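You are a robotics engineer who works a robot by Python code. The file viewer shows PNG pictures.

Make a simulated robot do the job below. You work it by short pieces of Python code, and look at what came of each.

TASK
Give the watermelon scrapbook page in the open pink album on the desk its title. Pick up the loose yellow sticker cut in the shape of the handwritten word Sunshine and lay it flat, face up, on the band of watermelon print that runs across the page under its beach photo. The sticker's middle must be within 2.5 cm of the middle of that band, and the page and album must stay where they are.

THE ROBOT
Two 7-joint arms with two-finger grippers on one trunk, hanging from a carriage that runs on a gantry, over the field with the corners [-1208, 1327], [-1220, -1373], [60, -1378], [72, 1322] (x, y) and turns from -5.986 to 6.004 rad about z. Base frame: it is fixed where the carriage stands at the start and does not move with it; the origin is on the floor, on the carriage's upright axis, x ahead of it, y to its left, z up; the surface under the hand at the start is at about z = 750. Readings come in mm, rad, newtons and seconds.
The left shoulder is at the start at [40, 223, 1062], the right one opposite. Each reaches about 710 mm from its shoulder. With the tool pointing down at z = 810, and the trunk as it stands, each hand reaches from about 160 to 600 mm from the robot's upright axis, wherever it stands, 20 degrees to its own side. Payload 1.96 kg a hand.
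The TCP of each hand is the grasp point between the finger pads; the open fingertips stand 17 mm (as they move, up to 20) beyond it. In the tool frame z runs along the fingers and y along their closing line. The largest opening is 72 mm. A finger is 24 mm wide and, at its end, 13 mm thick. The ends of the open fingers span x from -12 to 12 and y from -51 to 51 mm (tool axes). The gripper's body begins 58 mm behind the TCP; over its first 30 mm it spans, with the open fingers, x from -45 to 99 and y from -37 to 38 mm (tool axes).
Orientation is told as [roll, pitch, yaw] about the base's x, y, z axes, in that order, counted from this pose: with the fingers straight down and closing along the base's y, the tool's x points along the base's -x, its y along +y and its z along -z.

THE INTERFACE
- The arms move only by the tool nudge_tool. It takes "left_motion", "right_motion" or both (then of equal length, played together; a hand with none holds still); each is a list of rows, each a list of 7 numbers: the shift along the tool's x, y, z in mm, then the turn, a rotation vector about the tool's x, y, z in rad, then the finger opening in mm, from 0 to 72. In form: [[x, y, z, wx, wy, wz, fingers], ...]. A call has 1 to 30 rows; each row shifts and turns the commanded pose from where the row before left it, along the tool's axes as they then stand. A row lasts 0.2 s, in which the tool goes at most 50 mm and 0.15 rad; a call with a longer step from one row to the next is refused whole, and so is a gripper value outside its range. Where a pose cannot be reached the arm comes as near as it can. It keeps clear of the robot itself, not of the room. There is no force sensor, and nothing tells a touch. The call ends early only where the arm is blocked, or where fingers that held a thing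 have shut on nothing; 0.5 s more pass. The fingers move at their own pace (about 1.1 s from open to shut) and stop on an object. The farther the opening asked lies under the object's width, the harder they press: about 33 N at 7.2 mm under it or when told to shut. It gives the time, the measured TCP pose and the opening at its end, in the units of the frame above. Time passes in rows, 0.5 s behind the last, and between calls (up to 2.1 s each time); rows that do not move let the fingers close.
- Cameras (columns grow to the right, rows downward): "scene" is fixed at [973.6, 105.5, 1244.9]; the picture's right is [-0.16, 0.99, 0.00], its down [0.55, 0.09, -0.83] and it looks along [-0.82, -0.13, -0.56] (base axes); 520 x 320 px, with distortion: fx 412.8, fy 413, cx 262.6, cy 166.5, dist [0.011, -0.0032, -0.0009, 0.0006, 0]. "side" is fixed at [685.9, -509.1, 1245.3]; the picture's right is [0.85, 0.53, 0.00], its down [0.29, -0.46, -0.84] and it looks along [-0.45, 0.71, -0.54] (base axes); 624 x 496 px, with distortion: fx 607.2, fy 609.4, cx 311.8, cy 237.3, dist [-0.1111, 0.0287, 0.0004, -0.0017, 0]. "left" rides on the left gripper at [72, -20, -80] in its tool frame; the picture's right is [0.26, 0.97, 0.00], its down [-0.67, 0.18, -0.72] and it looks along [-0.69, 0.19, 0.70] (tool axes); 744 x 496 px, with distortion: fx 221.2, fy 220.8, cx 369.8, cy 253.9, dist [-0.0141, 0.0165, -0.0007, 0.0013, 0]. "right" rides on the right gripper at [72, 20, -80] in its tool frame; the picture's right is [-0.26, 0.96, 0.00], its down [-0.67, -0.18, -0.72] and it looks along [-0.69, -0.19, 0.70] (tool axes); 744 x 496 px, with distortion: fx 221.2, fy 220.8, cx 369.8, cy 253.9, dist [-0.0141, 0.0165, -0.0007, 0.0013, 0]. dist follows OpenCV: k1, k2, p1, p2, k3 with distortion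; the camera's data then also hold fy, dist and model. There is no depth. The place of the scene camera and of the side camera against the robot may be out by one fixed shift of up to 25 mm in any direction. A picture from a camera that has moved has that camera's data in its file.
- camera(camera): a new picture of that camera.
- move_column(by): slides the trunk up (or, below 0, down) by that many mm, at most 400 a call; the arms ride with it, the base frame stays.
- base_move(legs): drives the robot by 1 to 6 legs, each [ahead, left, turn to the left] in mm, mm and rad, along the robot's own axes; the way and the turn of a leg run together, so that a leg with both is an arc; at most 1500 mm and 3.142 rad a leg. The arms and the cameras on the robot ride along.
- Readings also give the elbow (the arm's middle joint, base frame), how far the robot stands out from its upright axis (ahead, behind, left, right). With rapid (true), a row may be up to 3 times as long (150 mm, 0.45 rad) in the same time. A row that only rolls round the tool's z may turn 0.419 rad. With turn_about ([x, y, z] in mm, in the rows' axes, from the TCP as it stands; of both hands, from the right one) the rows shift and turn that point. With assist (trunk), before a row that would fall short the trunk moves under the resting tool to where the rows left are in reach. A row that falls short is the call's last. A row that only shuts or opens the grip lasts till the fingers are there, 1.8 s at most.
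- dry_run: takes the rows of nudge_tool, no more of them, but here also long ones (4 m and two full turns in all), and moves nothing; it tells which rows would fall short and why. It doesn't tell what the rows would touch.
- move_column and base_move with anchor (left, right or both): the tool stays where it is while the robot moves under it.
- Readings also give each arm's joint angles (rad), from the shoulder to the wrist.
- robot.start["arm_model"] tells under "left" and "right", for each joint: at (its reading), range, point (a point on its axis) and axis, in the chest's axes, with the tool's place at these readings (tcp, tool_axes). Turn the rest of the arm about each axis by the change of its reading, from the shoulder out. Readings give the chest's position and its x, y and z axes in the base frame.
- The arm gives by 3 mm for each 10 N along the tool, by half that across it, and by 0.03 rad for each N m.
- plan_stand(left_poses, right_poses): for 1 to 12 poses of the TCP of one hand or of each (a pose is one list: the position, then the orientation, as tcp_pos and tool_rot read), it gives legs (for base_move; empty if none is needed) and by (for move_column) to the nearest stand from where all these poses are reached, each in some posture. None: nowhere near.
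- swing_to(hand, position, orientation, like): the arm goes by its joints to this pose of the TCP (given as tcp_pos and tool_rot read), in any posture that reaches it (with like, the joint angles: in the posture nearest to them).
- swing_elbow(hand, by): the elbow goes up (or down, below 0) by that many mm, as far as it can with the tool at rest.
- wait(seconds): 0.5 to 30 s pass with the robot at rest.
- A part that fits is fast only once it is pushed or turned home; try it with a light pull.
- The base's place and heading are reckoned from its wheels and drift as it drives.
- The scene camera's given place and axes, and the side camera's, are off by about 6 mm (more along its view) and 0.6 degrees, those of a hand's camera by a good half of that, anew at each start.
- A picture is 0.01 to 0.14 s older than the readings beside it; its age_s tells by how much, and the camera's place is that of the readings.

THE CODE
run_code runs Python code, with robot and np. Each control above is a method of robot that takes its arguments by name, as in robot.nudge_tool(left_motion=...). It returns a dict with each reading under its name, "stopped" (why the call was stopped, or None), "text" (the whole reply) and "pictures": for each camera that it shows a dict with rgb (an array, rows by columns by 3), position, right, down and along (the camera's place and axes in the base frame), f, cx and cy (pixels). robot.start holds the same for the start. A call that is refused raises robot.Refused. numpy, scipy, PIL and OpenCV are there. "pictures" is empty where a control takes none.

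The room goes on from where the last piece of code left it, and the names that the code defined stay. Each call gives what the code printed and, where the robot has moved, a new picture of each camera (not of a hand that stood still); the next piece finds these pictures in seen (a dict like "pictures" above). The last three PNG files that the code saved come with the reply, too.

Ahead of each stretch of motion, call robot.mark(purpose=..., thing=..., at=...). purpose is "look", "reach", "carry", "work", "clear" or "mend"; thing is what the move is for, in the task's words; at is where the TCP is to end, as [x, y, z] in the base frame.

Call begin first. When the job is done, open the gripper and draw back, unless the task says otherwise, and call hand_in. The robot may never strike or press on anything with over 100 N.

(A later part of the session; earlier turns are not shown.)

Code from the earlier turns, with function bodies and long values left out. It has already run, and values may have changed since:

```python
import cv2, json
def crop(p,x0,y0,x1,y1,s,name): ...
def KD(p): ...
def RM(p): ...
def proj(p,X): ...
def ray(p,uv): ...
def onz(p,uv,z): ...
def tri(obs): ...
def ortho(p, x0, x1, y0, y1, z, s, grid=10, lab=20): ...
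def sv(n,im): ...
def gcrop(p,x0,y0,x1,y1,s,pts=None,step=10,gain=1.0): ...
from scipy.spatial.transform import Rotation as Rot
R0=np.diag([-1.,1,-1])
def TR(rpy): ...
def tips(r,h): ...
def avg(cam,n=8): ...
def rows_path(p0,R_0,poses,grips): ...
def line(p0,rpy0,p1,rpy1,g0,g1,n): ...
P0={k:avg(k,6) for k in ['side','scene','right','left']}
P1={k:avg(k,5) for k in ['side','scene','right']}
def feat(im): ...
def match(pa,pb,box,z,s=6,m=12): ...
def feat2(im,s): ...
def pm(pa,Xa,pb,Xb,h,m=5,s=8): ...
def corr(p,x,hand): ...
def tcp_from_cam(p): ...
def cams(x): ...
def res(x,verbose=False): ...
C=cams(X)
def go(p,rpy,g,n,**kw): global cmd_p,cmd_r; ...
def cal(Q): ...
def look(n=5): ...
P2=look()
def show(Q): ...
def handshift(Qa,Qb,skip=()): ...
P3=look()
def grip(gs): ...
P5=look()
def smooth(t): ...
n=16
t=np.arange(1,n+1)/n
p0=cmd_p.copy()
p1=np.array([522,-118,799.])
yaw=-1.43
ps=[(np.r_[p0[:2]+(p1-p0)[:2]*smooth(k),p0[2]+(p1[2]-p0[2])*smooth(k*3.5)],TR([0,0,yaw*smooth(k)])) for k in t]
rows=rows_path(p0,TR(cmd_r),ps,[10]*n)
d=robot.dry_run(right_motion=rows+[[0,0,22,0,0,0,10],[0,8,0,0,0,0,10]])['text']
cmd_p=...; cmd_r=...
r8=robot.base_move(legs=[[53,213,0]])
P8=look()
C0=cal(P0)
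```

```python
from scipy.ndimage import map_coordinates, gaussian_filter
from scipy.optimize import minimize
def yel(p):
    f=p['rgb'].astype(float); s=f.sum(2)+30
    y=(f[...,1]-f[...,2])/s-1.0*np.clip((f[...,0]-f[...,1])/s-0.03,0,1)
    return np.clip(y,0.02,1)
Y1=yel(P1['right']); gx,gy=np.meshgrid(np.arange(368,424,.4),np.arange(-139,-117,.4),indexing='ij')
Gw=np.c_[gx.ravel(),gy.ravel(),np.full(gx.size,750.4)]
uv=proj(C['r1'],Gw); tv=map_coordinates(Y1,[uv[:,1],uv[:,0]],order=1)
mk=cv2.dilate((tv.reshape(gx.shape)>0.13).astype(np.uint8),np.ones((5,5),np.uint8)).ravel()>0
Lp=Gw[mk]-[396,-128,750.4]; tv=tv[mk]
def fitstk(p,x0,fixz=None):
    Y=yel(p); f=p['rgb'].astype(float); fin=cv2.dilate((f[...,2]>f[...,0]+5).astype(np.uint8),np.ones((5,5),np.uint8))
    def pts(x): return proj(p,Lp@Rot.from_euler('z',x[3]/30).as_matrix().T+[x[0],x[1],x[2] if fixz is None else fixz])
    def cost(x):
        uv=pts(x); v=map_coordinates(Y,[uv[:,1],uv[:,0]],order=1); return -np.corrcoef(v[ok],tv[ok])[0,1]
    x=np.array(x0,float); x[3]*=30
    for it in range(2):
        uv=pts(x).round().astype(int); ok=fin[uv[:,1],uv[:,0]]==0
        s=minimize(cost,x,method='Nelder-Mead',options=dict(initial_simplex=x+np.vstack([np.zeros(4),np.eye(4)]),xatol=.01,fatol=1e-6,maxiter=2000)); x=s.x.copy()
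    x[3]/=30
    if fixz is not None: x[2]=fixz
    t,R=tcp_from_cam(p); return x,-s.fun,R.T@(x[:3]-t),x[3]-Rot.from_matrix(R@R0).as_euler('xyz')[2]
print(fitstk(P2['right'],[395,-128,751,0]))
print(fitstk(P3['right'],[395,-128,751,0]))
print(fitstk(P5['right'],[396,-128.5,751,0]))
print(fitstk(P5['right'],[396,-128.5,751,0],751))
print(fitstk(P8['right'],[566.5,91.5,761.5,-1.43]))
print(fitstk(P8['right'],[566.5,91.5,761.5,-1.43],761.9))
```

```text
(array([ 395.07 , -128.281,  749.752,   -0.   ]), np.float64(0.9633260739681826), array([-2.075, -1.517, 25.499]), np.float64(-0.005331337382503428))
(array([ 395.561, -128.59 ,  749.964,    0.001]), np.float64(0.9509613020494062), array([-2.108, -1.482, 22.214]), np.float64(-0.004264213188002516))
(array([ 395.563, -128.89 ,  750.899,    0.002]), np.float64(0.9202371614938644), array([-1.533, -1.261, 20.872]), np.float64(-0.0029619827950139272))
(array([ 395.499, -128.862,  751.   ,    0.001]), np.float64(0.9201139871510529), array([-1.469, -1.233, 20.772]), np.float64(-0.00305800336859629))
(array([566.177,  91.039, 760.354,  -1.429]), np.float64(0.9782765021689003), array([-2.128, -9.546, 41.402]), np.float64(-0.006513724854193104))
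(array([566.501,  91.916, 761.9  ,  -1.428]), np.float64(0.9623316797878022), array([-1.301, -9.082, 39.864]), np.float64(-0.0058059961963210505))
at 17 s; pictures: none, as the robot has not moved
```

```python
def rel(d,g,n,lat=1.0):
    t=np.arange(0,n+1)/n; s=np.c_[smooth(t*lat),smooth(t*lat),smooth(t)]*np.array(d,float)
    return [[*map(float,k),0,0,0,float(g)] for k in np.diff(s,axis=0)]
def run(rows):
    r=robot.nudge_tool(right_motion=rows); print(r['stopped'],r['time_s'],r['right_tcp_pos'],r['right_tool_rot'],r['right_grip_width']); return r
robot.mark(purpose='mend',thing='yellow Sunshine sticker',at=[566,89,780])
r9=run(rel([0,-8.1,16.5],19,6,1.3))
P9=look(); f9=fitstk(P9['right'],[566.3,91.2,760.6,-1.43]); print(f9)
def show2(Q):
    sv('a.png',gcrop(Q['right'],290,140,460,300,6,step=20))
    sv('b.png',np.hstack([gcrop(Q['side'],445,260,535,350,8),gcrop(Q['scene'],265,230,355,320,8)]))
show2(P9)
```

```text
None 19.0 [567.0, 89.5, 783.0] [0.0, -0.001, -1.428] 18.6
tcp by cam [565.506  89.154 784.342]
(array([565.55 ,  91.325, 761.782,  -1.43 ]), np.float64(0.9716951163881109), array([-2.303, -0.913, 25.369]), np.float64(-0.007203800807328742))
at 19 s; pictures: scene, right, side, a.png, b.png
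```

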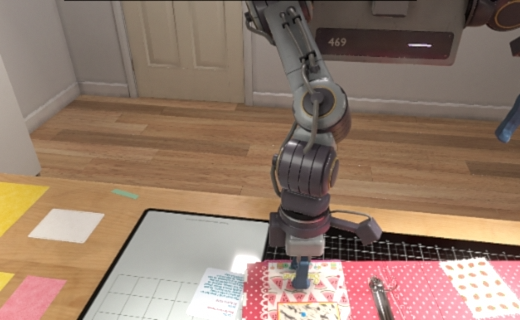

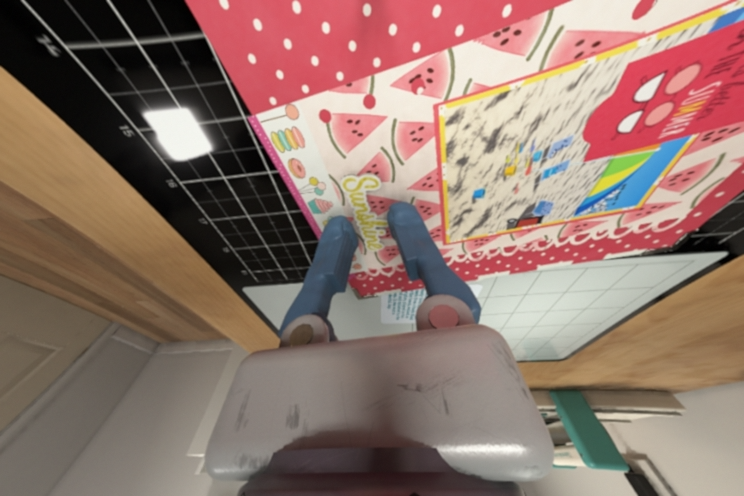

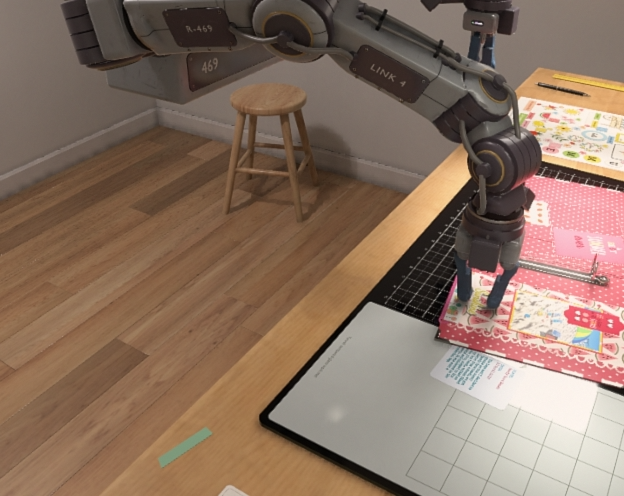

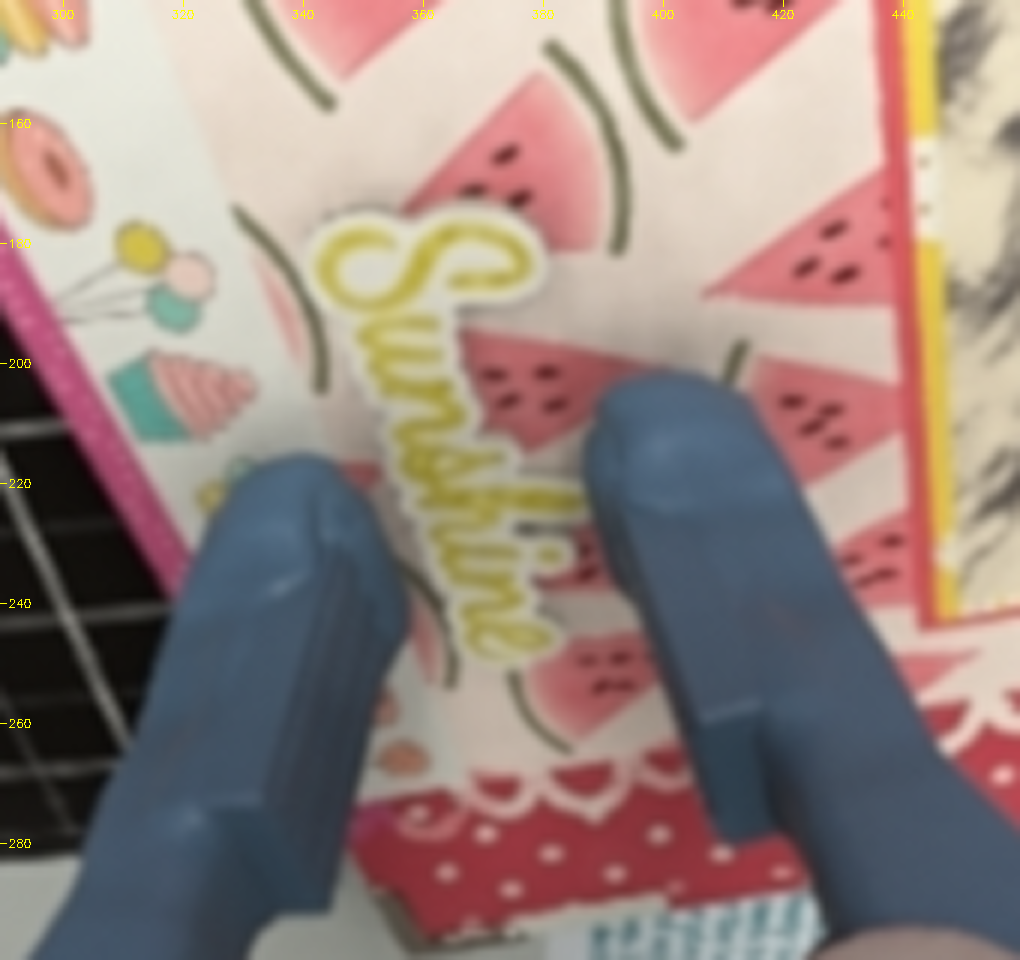

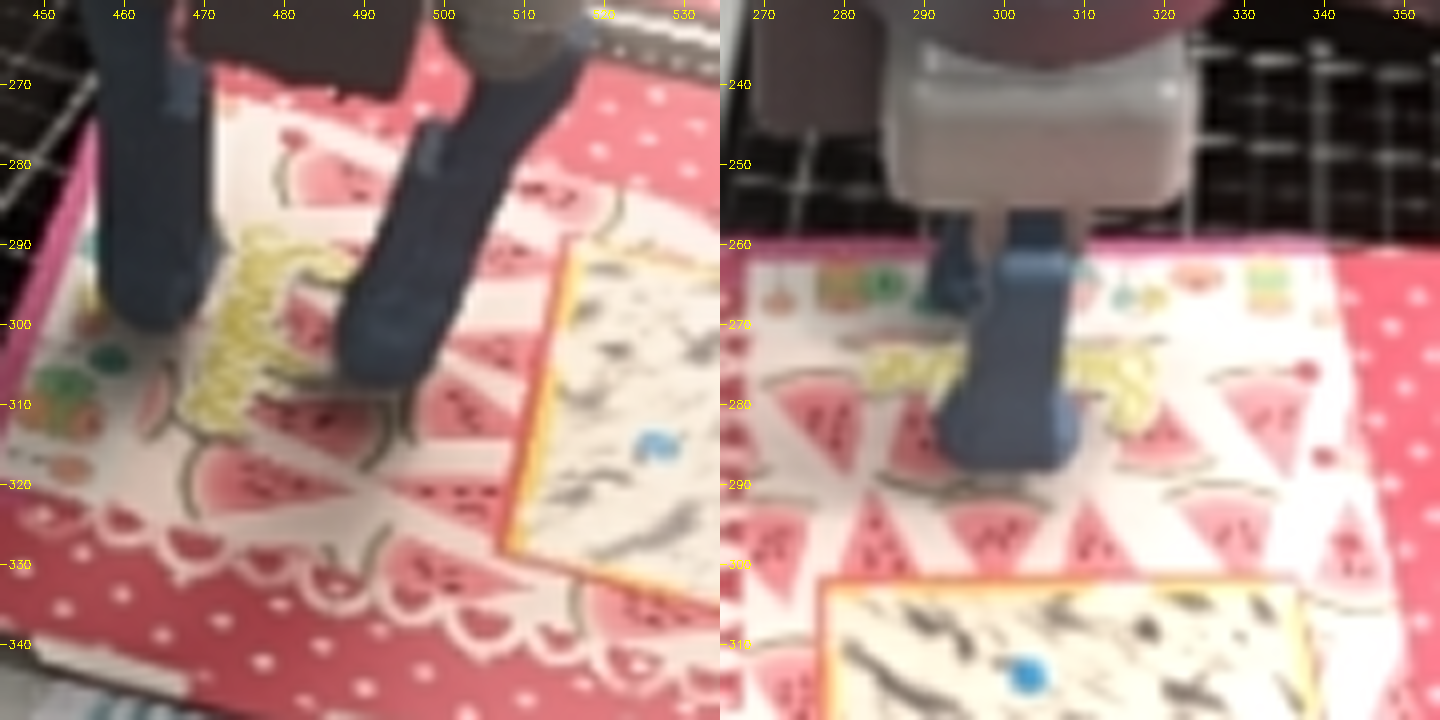

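```python
r10=run(rel([0,0.4,4.4],19,3)+[[0,0,0,0,0,0,19]]+[[0,0,0,0,0,0,9.5]]*3)
P10=look(); f10=fitstk(P10['right'],[566.3,91.2,761,-1.43]); print(f10); show2(P10)
def pagecheck(Q):
    for k,pts in {'side':[([680,110,760],(25,30)),([630,90,760],(14,25)),([548,30,760],(14,20)),([660,305,760],(20,20))],'scene':[([607,125,760],(12,25)),([535,135,760],(16,18)),([530,340,760],(25,25))]}.items():
        print(k,[pm(C0[k],Xw,Q[k],Xw,h)[1][:2].tolist() for Xw,h in pts])
pagecheck(P10)
```

```text
None 20.9 [566.1, 89.4, 778.3] [0.002, 0.0, -1.428] 11.9
tcp by cam [566.165  89.15  779.926]
(array([566.025,  91.319, 761.668,  -1.432]), np.float64(0.9550850196956818), array([-2.27 , -1.12 , 21.067]), np.float64(-0.00915621791971355))
side [[-0.125, -0.0], [-0.125, -0.0], [-0.125, -0.0], [-0.0, -0.0]]
scene [[-0.125, -0.125], [-0.125, 0.25], [-0.0, -0.0]]
at 21 s; pictures: scene, right, side, a.png, b.png
```

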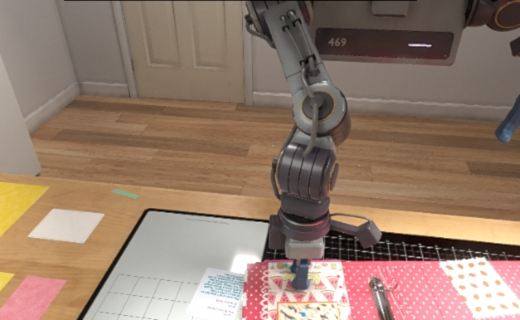

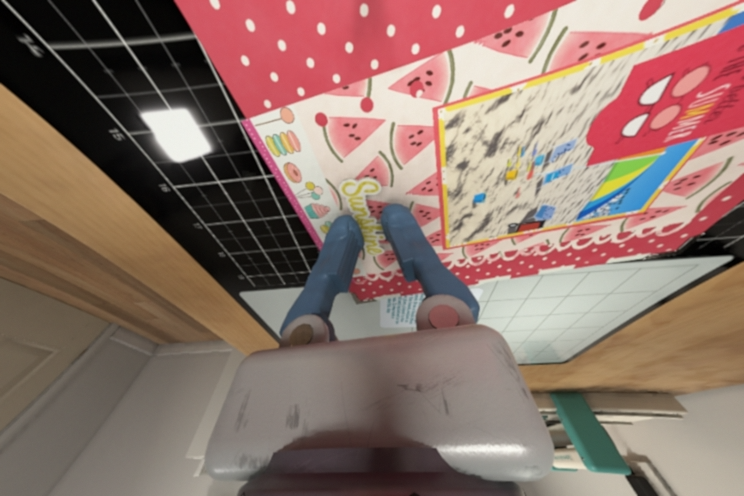

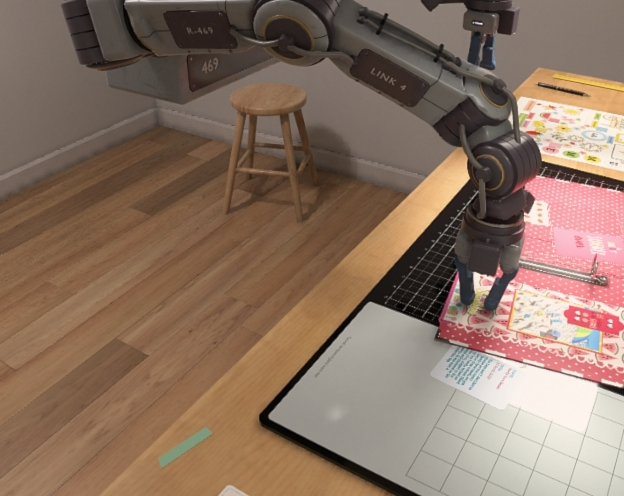

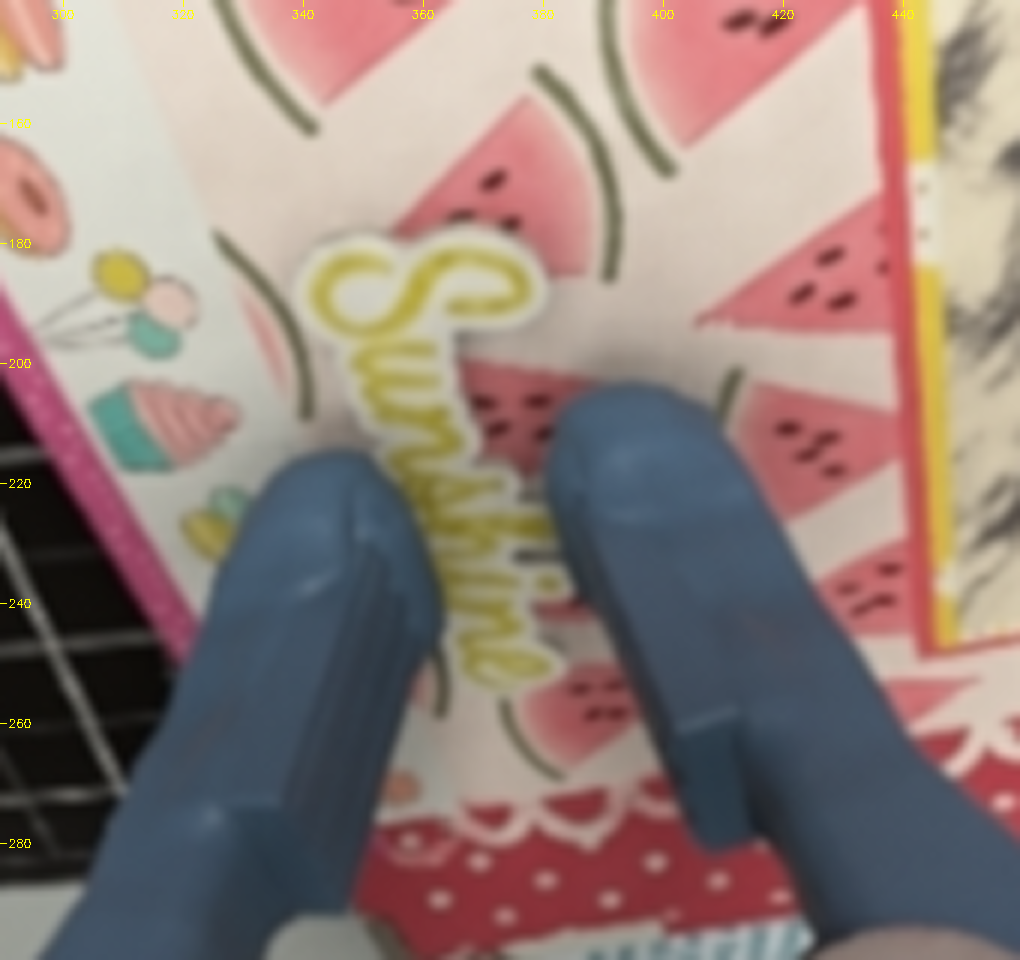

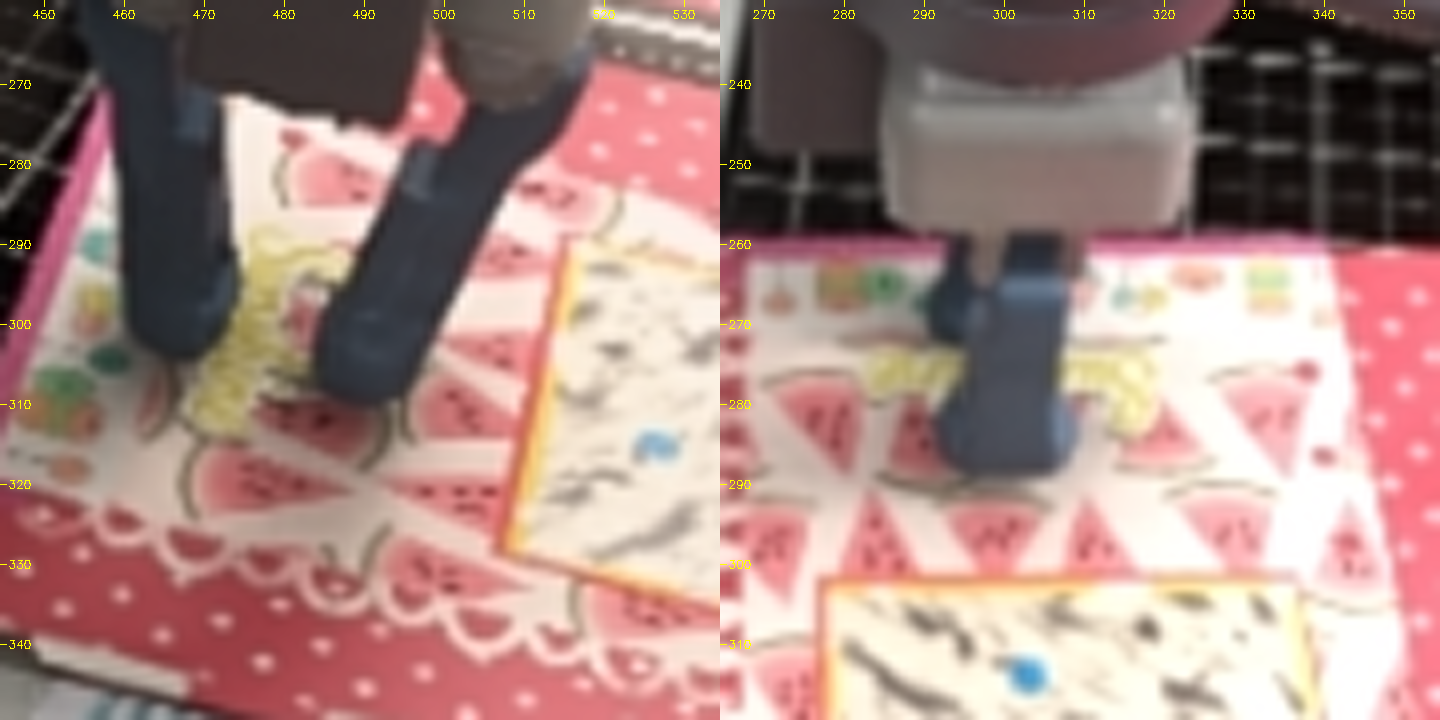

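```python
robot.mark(purpose='mend',thing='yellow Sunshine sticker',at=[577.5,95,780])
W=np.array([[0,0,0],[0,0,-2],[0.2,0.6,-5],[1,3,-7],[2,6,-7.5],[3,9,-7],[3.8,11.4,-5],[4,12,-2.2],[4,12,-0.4]],float)
r11=run([[*map(float,k),0,0,0,9.5] for k in np.diff(W,axis=0)])
P11=look(); f11=fitstk(P11['right'],[577.3,97,761.5,-1.43]); print(f11); show2(P11); pagecheck(P11)
```

```text
None 22.9 [576.8, 95.5, 780.6] [-0.001, -0.001, -1.43] 11.1
tcp by cam [577.511  94.713 780.759]
(array([577.506,  96.925, 762.647,  -1.433]), np.float64(0.9505991182425716), array([-2.223, -0.944, 20.92 ]), np.float64(-0.010803702559200268))
side [[-0.125, -0.0], [-0.125, -0.0], [-0.0, -0.0], [-0.0, -0.0]]
scene [[-0.25, -0.125], [-0.0, 0.25], [-0.0, -0.0]]
at 23 s; pictures: scene, right, side, a.png, b.png
```

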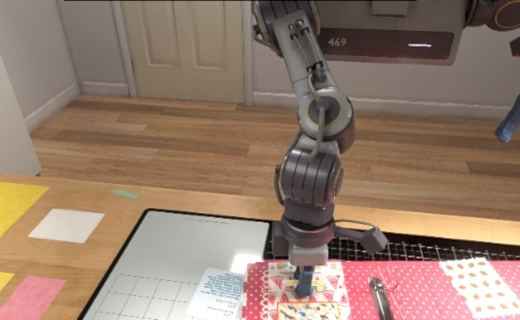

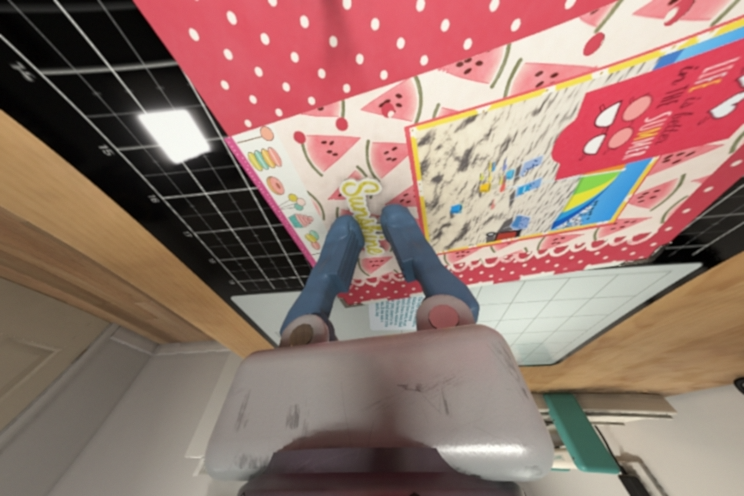

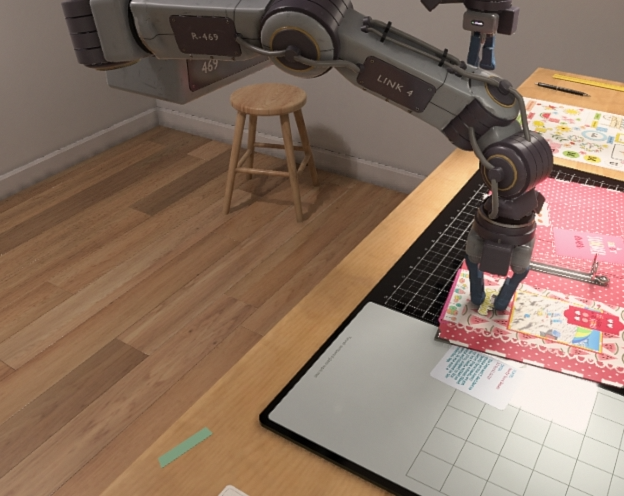

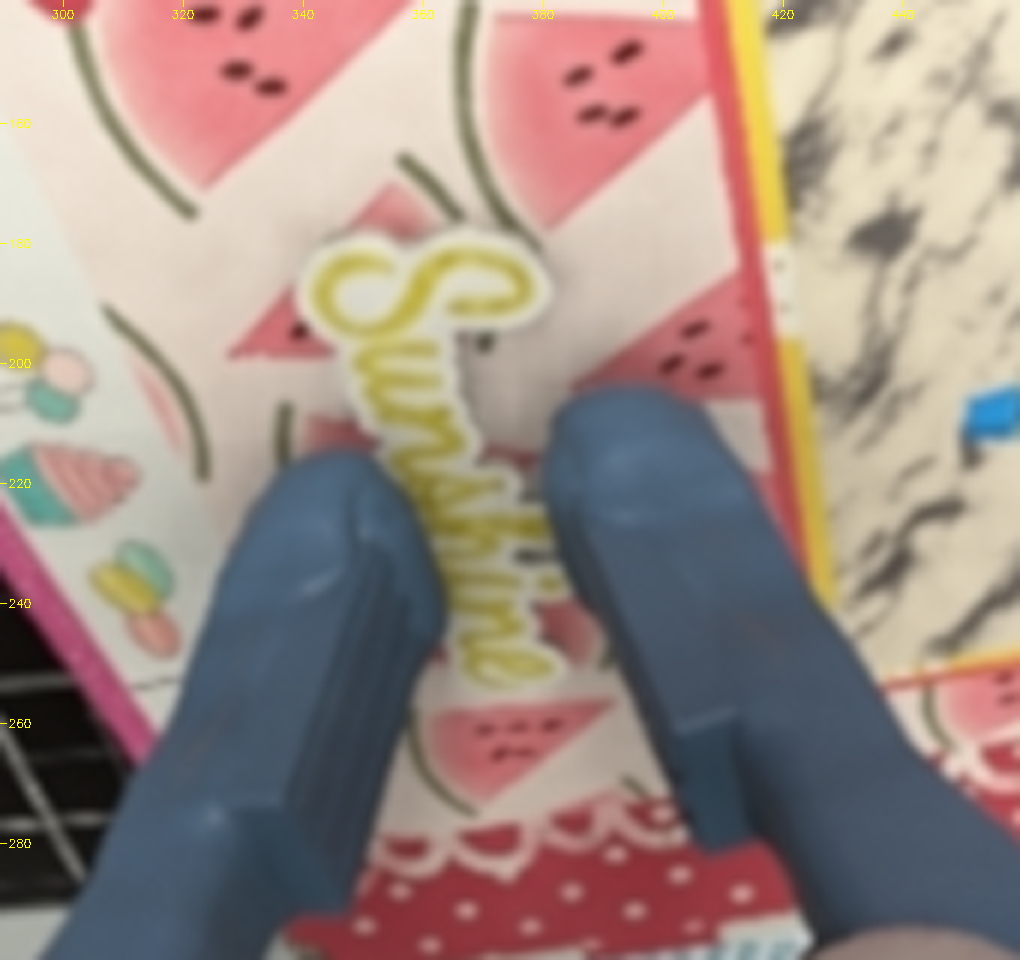

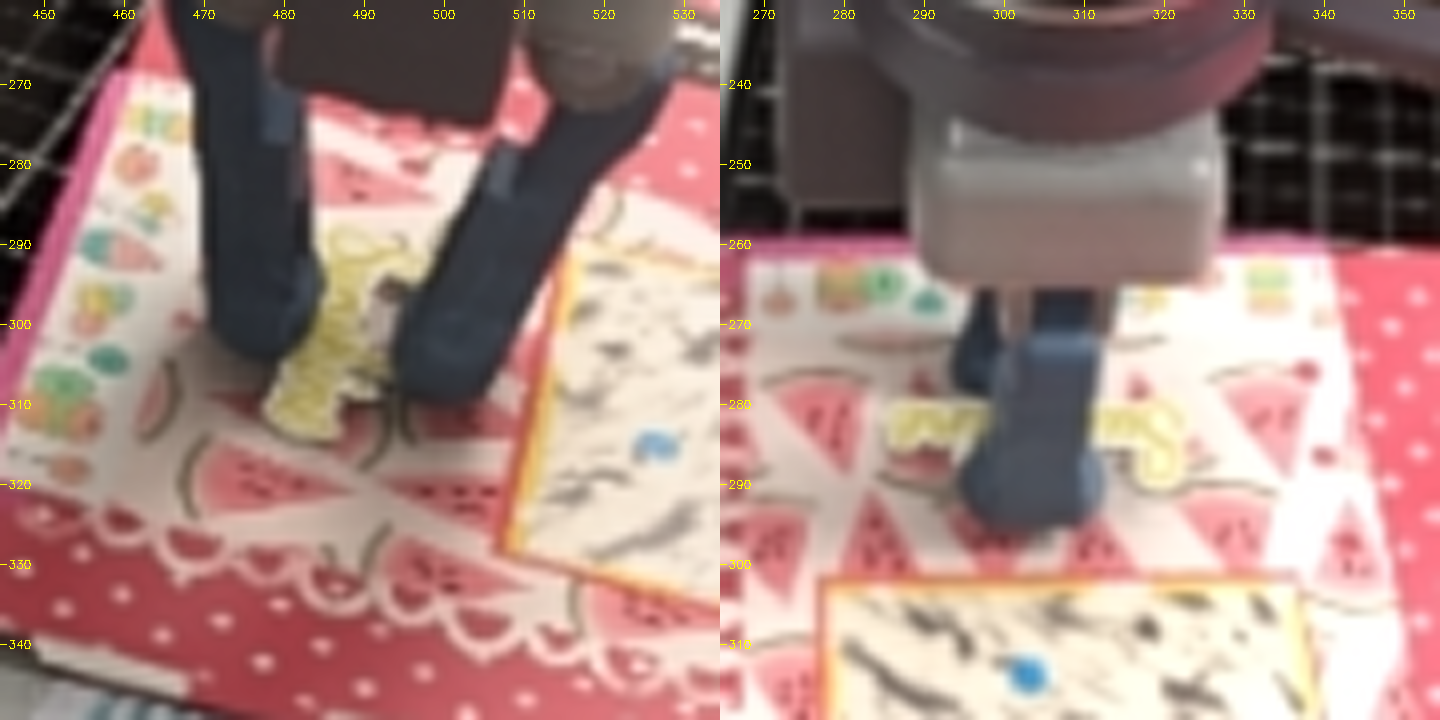

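```python
robot.mark(purpose='clear',thing='yellow Sunshine sticker',at=[508,85,890])
n=8; t=np.arange(n+1)/n
W=np.c_[0*t,-70*smooth((t-0.2)/0.8),-110*smooth(t)]
rows=[[0,0,0,0,0,0,19]]*2+[[*map(float,k),0,0,0,g] for k,g in zip(np.diff(W,axis=0),[19,19,50,50,50,50,50,50])]
d=robot.dry_run(right_motion=rows)['text']; print(d)
r12=run(rows)
P12=look(); print(fitstk(P12['right'],[577.3,97,761,-1.43])); pagecheck(P12)
sv('a.png',np.hstack([ortho(P12[k],500,660,10,180,760,3,10,20) for k in ['right','side','scene']]))
sv('b.png',np.hstack([gcrop(P12['side'],440,255,530,345,8),gcrop(P12['scene'],265,230,355,320,8)]))
```

```text
every row is in reach
None 25.9 [509.6, 84.3, 889.0] [0.002, 0.001, -1.428] 50.5
tcp by cam [507.962  84.086 888.793]
(array([578.169,  96.766, 761.239,  -1.433]), np.float64(0.9335203181633706), array([ -2.891,  68.665, 131.228]), np.float64(-0.00991471055075821))
side [[0.5, -0.0], [0.5, 0.125], [0.25, 0.125], [-0.0, -0.0]]
scene [[0.5, -0.0], [0.5, 0.375], [-0.0, -0.0]]
at 26 s; pictures: scene, right, side, a.png, b.png
```

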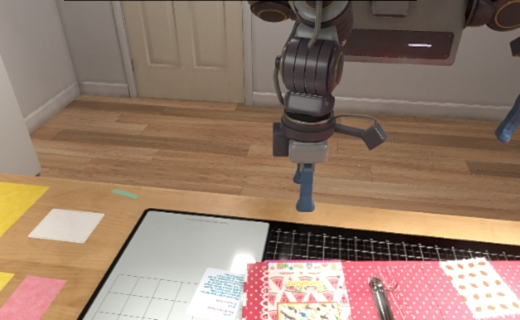

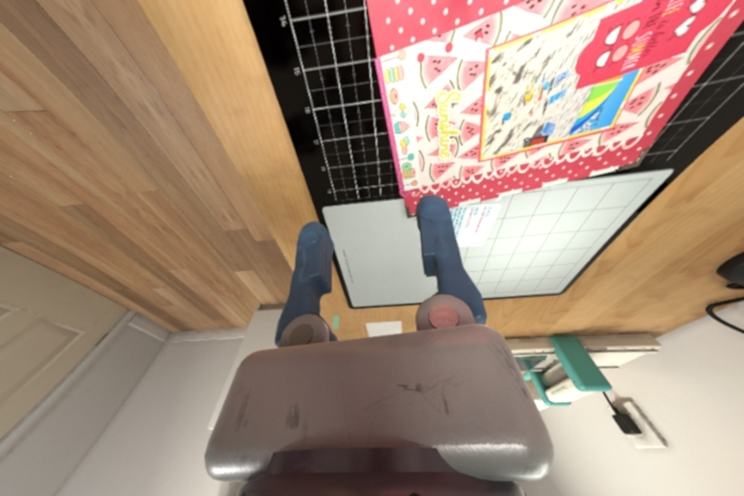

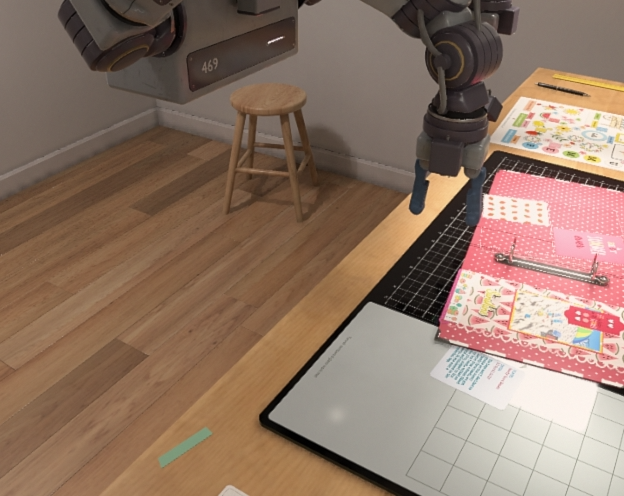

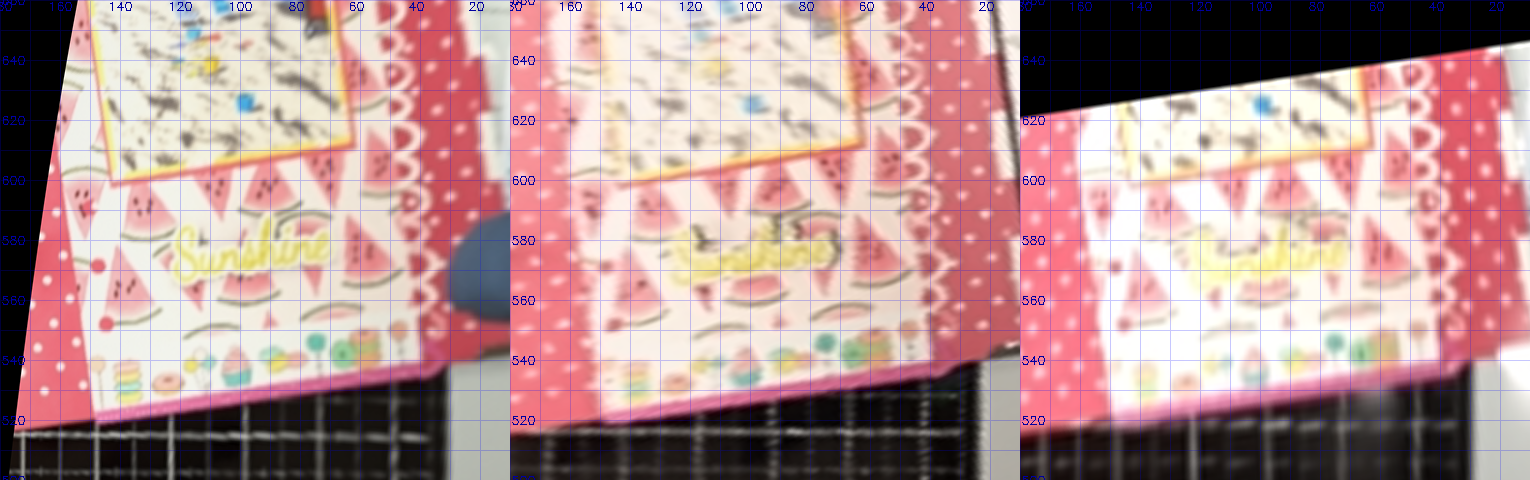

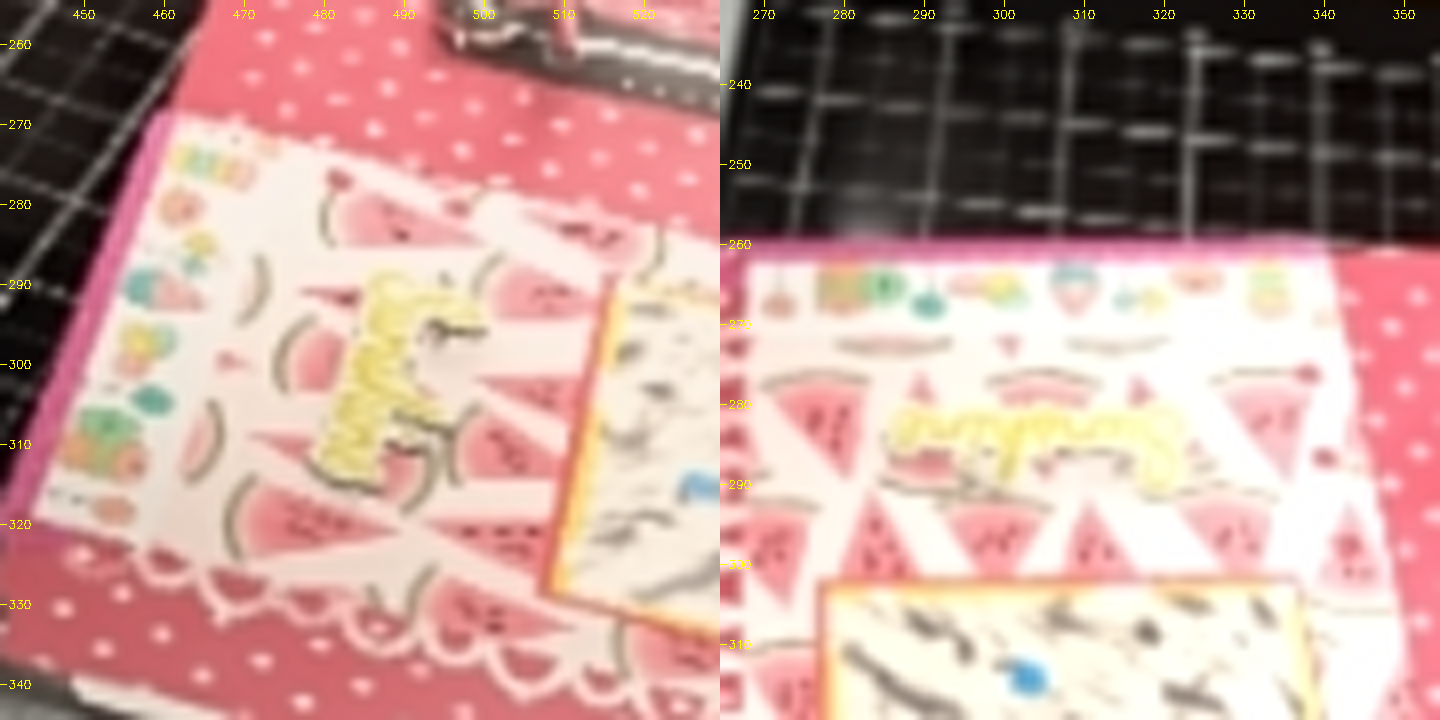

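Request:
hand_in()

```text
Handed in.
```

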